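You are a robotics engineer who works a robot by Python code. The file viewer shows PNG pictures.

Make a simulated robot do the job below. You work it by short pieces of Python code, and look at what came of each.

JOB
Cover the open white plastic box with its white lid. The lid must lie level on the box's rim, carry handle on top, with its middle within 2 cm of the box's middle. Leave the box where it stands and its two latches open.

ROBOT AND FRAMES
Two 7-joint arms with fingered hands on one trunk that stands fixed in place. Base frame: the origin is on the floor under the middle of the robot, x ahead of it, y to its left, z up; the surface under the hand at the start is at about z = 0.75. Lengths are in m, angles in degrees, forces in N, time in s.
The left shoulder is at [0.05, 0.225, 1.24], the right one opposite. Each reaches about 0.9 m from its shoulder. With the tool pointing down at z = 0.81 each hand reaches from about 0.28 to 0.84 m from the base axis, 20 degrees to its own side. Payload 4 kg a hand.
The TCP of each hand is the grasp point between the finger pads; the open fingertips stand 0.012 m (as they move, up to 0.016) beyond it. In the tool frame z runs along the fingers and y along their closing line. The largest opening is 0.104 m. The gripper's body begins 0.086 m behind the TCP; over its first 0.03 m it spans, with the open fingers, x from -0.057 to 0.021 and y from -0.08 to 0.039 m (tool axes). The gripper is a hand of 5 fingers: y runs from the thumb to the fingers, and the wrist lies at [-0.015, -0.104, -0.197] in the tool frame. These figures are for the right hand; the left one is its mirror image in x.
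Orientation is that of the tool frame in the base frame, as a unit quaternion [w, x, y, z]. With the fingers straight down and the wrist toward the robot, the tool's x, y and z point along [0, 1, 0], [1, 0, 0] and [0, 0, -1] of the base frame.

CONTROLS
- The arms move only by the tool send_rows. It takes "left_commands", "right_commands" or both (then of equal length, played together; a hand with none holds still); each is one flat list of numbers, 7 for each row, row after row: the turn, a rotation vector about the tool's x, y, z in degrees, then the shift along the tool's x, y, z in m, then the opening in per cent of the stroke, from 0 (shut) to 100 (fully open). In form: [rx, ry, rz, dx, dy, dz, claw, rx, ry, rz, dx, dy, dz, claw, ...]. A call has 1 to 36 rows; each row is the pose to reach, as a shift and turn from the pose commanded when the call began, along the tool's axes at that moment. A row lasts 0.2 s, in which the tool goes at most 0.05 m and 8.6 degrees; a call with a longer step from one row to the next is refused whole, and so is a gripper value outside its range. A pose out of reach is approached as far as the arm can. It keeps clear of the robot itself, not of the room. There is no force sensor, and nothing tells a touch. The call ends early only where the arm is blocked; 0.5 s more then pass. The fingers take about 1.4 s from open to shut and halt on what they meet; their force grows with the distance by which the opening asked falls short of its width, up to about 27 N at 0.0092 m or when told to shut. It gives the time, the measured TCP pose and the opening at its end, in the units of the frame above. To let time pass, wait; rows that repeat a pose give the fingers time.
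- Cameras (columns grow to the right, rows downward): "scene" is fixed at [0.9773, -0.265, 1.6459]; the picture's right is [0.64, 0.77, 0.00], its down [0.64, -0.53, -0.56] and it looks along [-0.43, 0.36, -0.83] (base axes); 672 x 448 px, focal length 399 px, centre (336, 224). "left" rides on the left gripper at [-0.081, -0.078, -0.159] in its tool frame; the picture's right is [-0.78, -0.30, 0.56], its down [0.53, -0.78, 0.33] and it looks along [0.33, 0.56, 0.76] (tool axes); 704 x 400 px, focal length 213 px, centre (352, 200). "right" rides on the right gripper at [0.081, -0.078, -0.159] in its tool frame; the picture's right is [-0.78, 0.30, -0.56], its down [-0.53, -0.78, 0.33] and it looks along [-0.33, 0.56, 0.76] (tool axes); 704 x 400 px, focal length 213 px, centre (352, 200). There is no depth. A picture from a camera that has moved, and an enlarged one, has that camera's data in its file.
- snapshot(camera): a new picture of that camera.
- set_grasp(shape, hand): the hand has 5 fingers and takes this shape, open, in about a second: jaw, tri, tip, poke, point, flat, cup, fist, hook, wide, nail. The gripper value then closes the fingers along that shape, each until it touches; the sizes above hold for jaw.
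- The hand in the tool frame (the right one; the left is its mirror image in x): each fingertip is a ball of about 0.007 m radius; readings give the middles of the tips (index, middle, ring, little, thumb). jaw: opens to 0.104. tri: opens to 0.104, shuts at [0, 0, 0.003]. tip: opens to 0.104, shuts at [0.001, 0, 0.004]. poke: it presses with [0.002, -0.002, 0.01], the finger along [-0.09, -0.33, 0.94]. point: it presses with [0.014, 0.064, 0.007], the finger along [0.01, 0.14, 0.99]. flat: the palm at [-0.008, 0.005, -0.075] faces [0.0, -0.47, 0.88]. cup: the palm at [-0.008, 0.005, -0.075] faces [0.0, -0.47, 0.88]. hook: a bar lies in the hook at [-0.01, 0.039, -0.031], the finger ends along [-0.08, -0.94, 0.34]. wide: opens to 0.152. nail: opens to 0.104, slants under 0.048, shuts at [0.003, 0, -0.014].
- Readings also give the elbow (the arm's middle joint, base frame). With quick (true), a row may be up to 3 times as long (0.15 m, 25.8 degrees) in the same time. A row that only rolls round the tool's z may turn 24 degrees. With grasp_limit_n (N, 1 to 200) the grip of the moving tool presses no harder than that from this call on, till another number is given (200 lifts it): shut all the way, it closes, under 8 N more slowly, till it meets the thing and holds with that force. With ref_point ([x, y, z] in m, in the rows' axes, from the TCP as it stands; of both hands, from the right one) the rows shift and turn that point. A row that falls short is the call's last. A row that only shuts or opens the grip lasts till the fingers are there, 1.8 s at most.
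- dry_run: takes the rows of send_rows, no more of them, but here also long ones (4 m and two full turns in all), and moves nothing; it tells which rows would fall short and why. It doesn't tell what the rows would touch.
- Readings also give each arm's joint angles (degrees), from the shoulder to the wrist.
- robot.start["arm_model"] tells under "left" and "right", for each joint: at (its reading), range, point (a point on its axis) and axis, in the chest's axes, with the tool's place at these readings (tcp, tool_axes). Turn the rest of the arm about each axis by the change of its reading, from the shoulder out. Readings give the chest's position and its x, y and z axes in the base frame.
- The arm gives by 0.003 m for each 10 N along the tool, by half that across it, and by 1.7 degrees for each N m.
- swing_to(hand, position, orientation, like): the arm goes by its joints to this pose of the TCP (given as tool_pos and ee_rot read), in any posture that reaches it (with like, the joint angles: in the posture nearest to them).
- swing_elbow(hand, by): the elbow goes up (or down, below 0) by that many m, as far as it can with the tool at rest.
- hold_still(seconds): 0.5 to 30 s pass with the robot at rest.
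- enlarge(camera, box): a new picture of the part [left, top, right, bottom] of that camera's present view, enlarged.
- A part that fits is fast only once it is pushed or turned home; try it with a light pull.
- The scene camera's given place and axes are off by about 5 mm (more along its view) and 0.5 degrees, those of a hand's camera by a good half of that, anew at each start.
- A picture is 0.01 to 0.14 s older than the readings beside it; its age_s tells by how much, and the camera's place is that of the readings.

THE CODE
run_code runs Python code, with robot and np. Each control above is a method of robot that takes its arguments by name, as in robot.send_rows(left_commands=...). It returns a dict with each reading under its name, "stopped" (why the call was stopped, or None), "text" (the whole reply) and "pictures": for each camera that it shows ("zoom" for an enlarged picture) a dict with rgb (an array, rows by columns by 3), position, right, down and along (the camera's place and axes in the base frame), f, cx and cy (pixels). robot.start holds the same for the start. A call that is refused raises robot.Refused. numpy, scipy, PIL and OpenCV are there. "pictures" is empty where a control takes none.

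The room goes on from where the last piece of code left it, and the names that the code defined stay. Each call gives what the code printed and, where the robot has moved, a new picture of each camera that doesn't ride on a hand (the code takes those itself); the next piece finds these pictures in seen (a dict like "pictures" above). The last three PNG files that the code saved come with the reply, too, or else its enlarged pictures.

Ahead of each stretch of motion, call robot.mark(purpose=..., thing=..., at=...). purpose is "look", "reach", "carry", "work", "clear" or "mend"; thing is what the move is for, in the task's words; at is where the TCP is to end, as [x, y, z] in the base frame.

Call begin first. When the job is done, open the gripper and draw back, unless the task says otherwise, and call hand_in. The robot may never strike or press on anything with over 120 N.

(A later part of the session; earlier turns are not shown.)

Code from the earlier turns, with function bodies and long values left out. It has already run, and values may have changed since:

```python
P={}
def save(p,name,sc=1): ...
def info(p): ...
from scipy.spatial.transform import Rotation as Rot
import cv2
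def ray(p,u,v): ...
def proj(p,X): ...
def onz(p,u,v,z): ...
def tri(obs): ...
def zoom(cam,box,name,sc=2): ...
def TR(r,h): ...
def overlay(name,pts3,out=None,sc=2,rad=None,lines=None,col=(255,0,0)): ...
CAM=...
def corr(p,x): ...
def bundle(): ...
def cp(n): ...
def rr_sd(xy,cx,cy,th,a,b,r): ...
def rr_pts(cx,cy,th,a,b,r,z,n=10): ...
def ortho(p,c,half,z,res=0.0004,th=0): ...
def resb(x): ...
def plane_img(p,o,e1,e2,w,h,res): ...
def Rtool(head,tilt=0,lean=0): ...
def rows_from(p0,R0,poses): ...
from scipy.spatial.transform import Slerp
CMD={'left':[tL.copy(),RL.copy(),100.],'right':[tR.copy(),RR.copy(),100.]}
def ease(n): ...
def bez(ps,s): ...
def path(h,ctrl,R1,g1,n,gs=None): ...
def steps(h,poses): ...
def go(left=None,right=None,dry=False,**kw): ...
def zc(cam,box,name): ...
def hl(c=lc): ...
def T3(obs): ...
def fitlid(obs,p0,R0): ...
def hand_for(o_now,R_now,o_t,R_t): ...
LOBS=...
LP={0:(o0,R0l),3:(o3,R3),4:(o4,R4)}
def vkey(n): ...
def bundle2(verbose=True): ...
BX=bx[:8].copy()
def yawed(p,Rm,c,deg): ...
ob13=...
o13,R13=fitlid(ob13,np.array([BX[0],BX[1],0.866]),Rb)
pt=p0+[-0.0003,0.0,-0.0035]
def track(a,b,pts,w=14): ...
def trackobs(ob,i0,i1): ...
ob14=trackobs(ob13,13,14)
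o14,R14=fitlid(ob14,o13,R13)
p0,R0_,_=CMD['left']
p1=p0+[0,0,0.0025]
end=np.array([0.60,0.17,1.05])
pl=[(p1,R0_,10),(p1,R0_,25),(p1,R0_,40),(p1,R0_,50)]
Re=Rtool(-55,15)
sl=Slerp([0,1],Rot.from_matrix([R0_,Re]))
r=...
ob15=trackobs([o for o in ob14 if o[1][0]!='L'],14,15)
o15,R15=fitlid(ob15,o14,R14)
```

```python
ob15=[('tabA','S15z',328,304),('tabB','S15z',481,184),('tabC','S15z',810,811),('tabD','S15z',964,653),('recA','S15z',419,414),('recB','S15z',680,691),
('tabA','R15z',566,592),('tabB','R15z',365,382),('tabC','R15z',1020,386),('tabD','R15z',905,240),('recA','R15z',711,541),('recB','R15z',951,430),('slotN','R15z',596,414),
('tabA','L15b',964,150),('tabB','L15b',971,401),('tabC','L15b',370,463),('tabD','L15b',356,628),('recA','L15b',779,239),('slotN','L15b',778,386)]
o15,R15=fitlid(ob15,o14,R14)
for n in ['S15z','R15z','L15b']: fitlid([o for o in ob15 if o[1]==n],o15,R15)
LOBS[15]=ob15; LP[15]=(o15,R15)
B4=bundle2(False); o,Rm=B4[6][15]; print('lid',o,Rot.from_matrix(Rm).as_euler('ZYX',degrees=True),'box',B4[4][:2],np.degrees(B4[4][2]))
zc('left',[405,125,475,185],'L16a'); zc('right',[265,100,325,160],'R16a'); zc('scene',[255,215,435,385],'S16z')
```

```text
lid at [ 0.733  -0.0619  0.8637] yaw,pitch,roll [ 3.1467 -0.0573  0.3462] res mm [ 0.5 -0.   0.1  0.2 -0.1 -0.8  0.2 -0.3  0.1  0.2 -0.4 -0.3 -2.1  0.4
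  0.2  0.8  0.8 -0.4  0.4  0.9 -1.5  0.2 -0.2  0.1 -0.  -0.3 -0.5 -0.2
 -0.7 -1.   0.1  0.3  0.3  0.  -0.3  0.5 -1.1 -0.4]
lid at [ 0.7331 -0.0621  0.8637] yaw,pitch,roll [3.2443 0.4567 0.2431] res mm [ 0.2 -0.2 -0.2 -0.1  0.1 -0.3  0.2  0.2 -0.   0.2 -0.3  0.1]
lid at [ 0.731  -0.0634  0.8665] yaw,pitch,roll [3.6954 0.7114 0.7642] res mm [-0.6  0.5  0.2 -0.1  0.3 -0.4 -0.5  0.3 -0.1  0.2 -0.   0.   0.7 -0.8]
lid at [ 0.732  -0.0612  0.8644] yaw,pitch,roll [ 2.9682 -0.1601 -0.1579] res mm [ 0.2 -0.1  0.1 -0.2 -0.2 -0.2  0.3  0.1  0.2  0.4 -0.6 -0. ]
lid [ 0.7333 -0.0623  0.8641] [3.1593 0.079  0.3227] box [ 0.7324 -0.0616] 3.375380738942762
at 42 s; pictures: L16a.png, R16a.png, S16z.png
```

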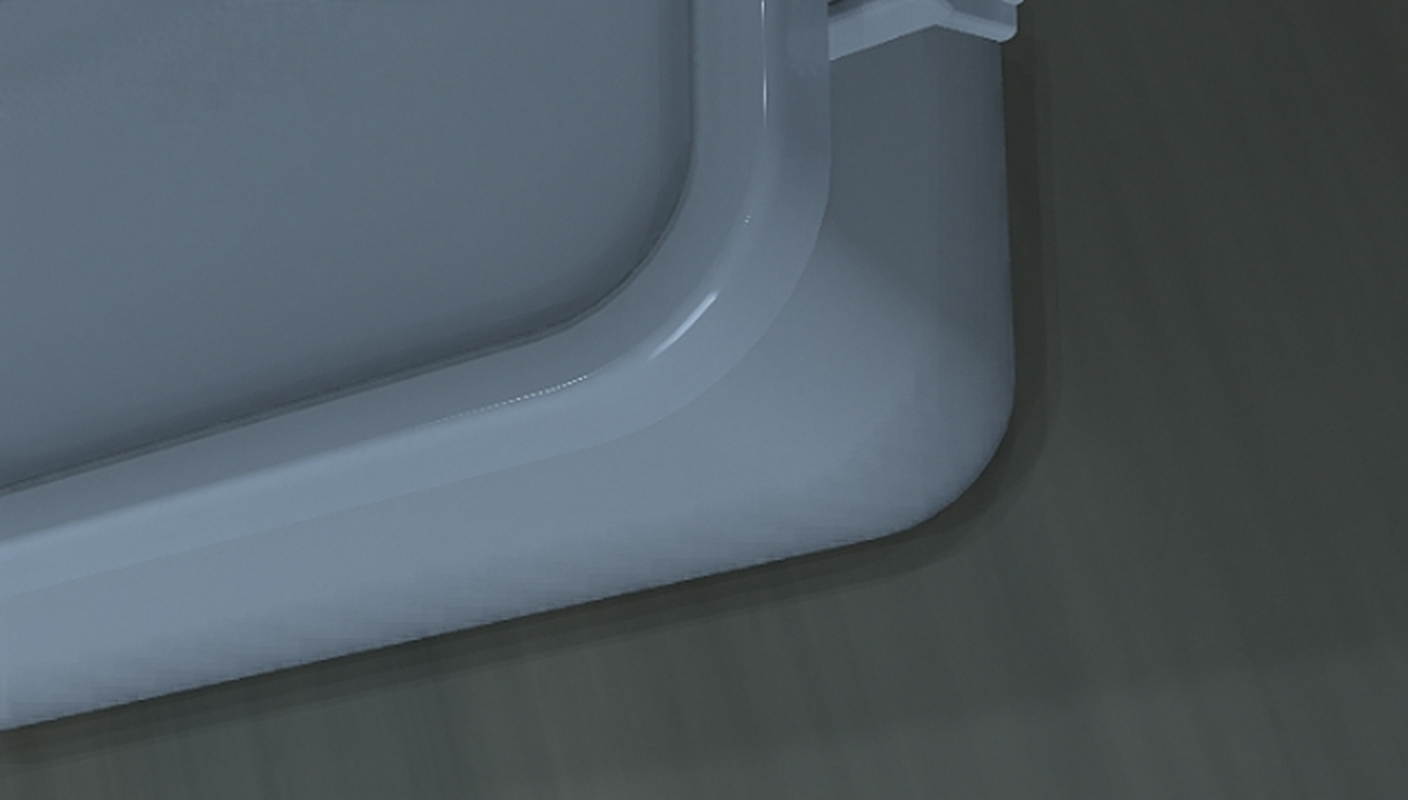

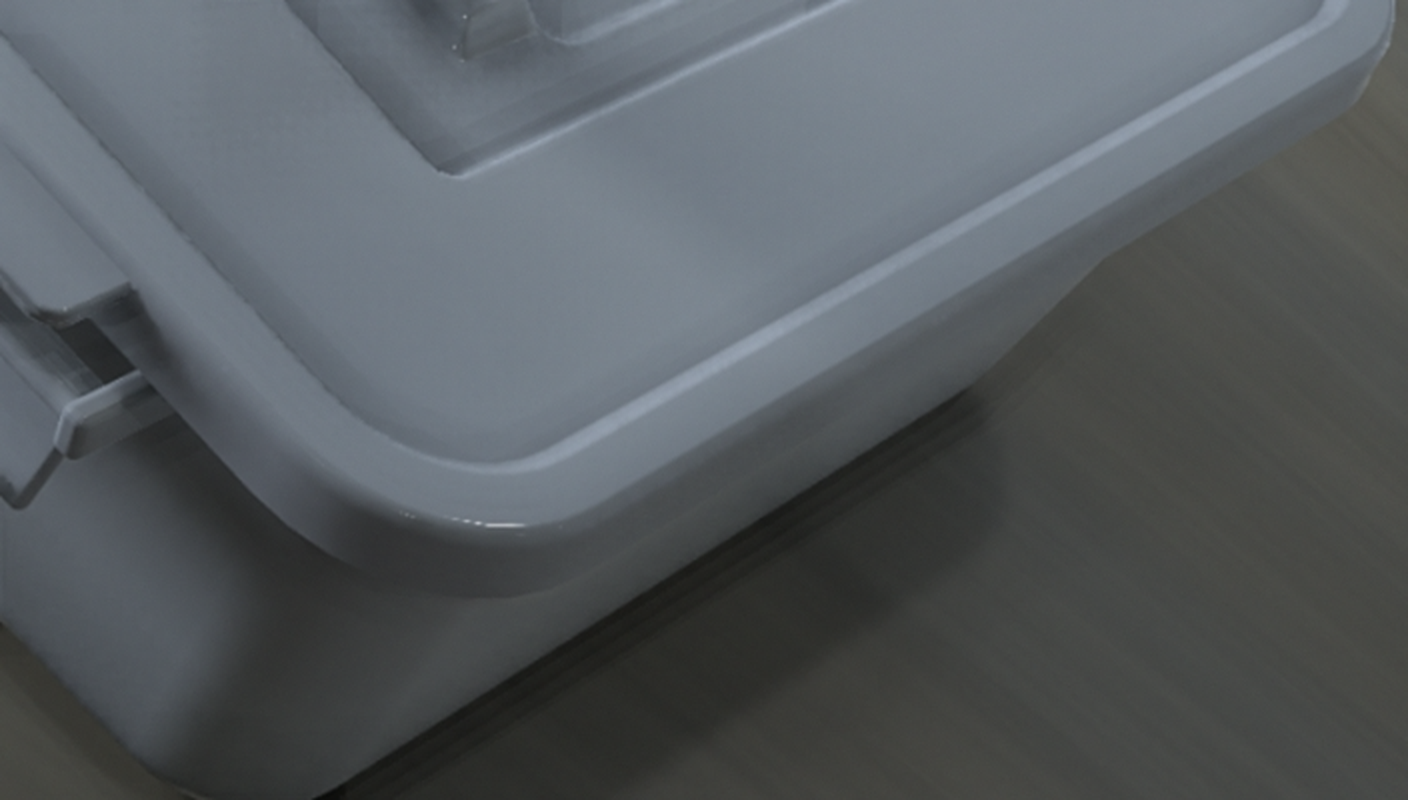

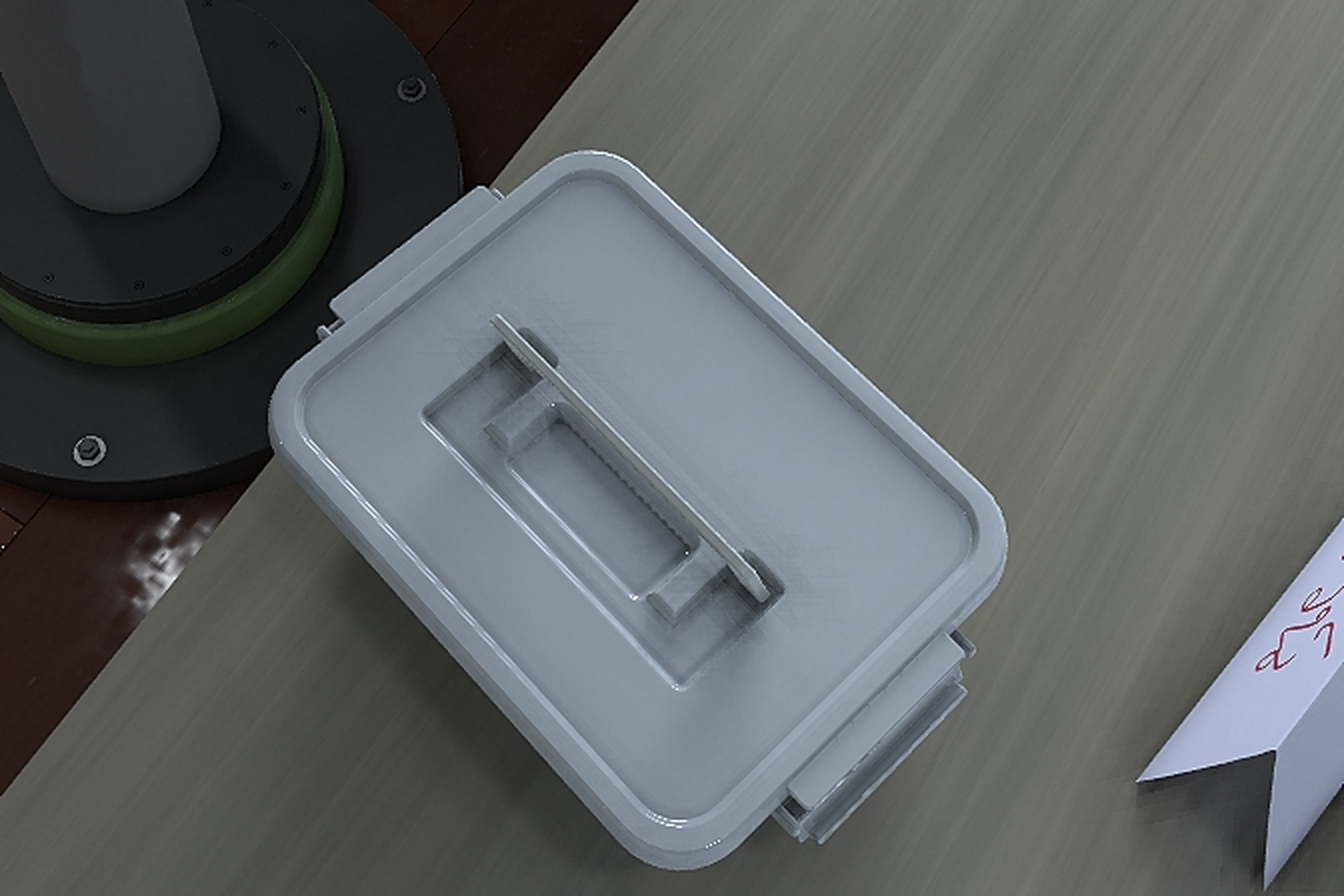

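Request:
hand_in()

```text
Handed in.
```

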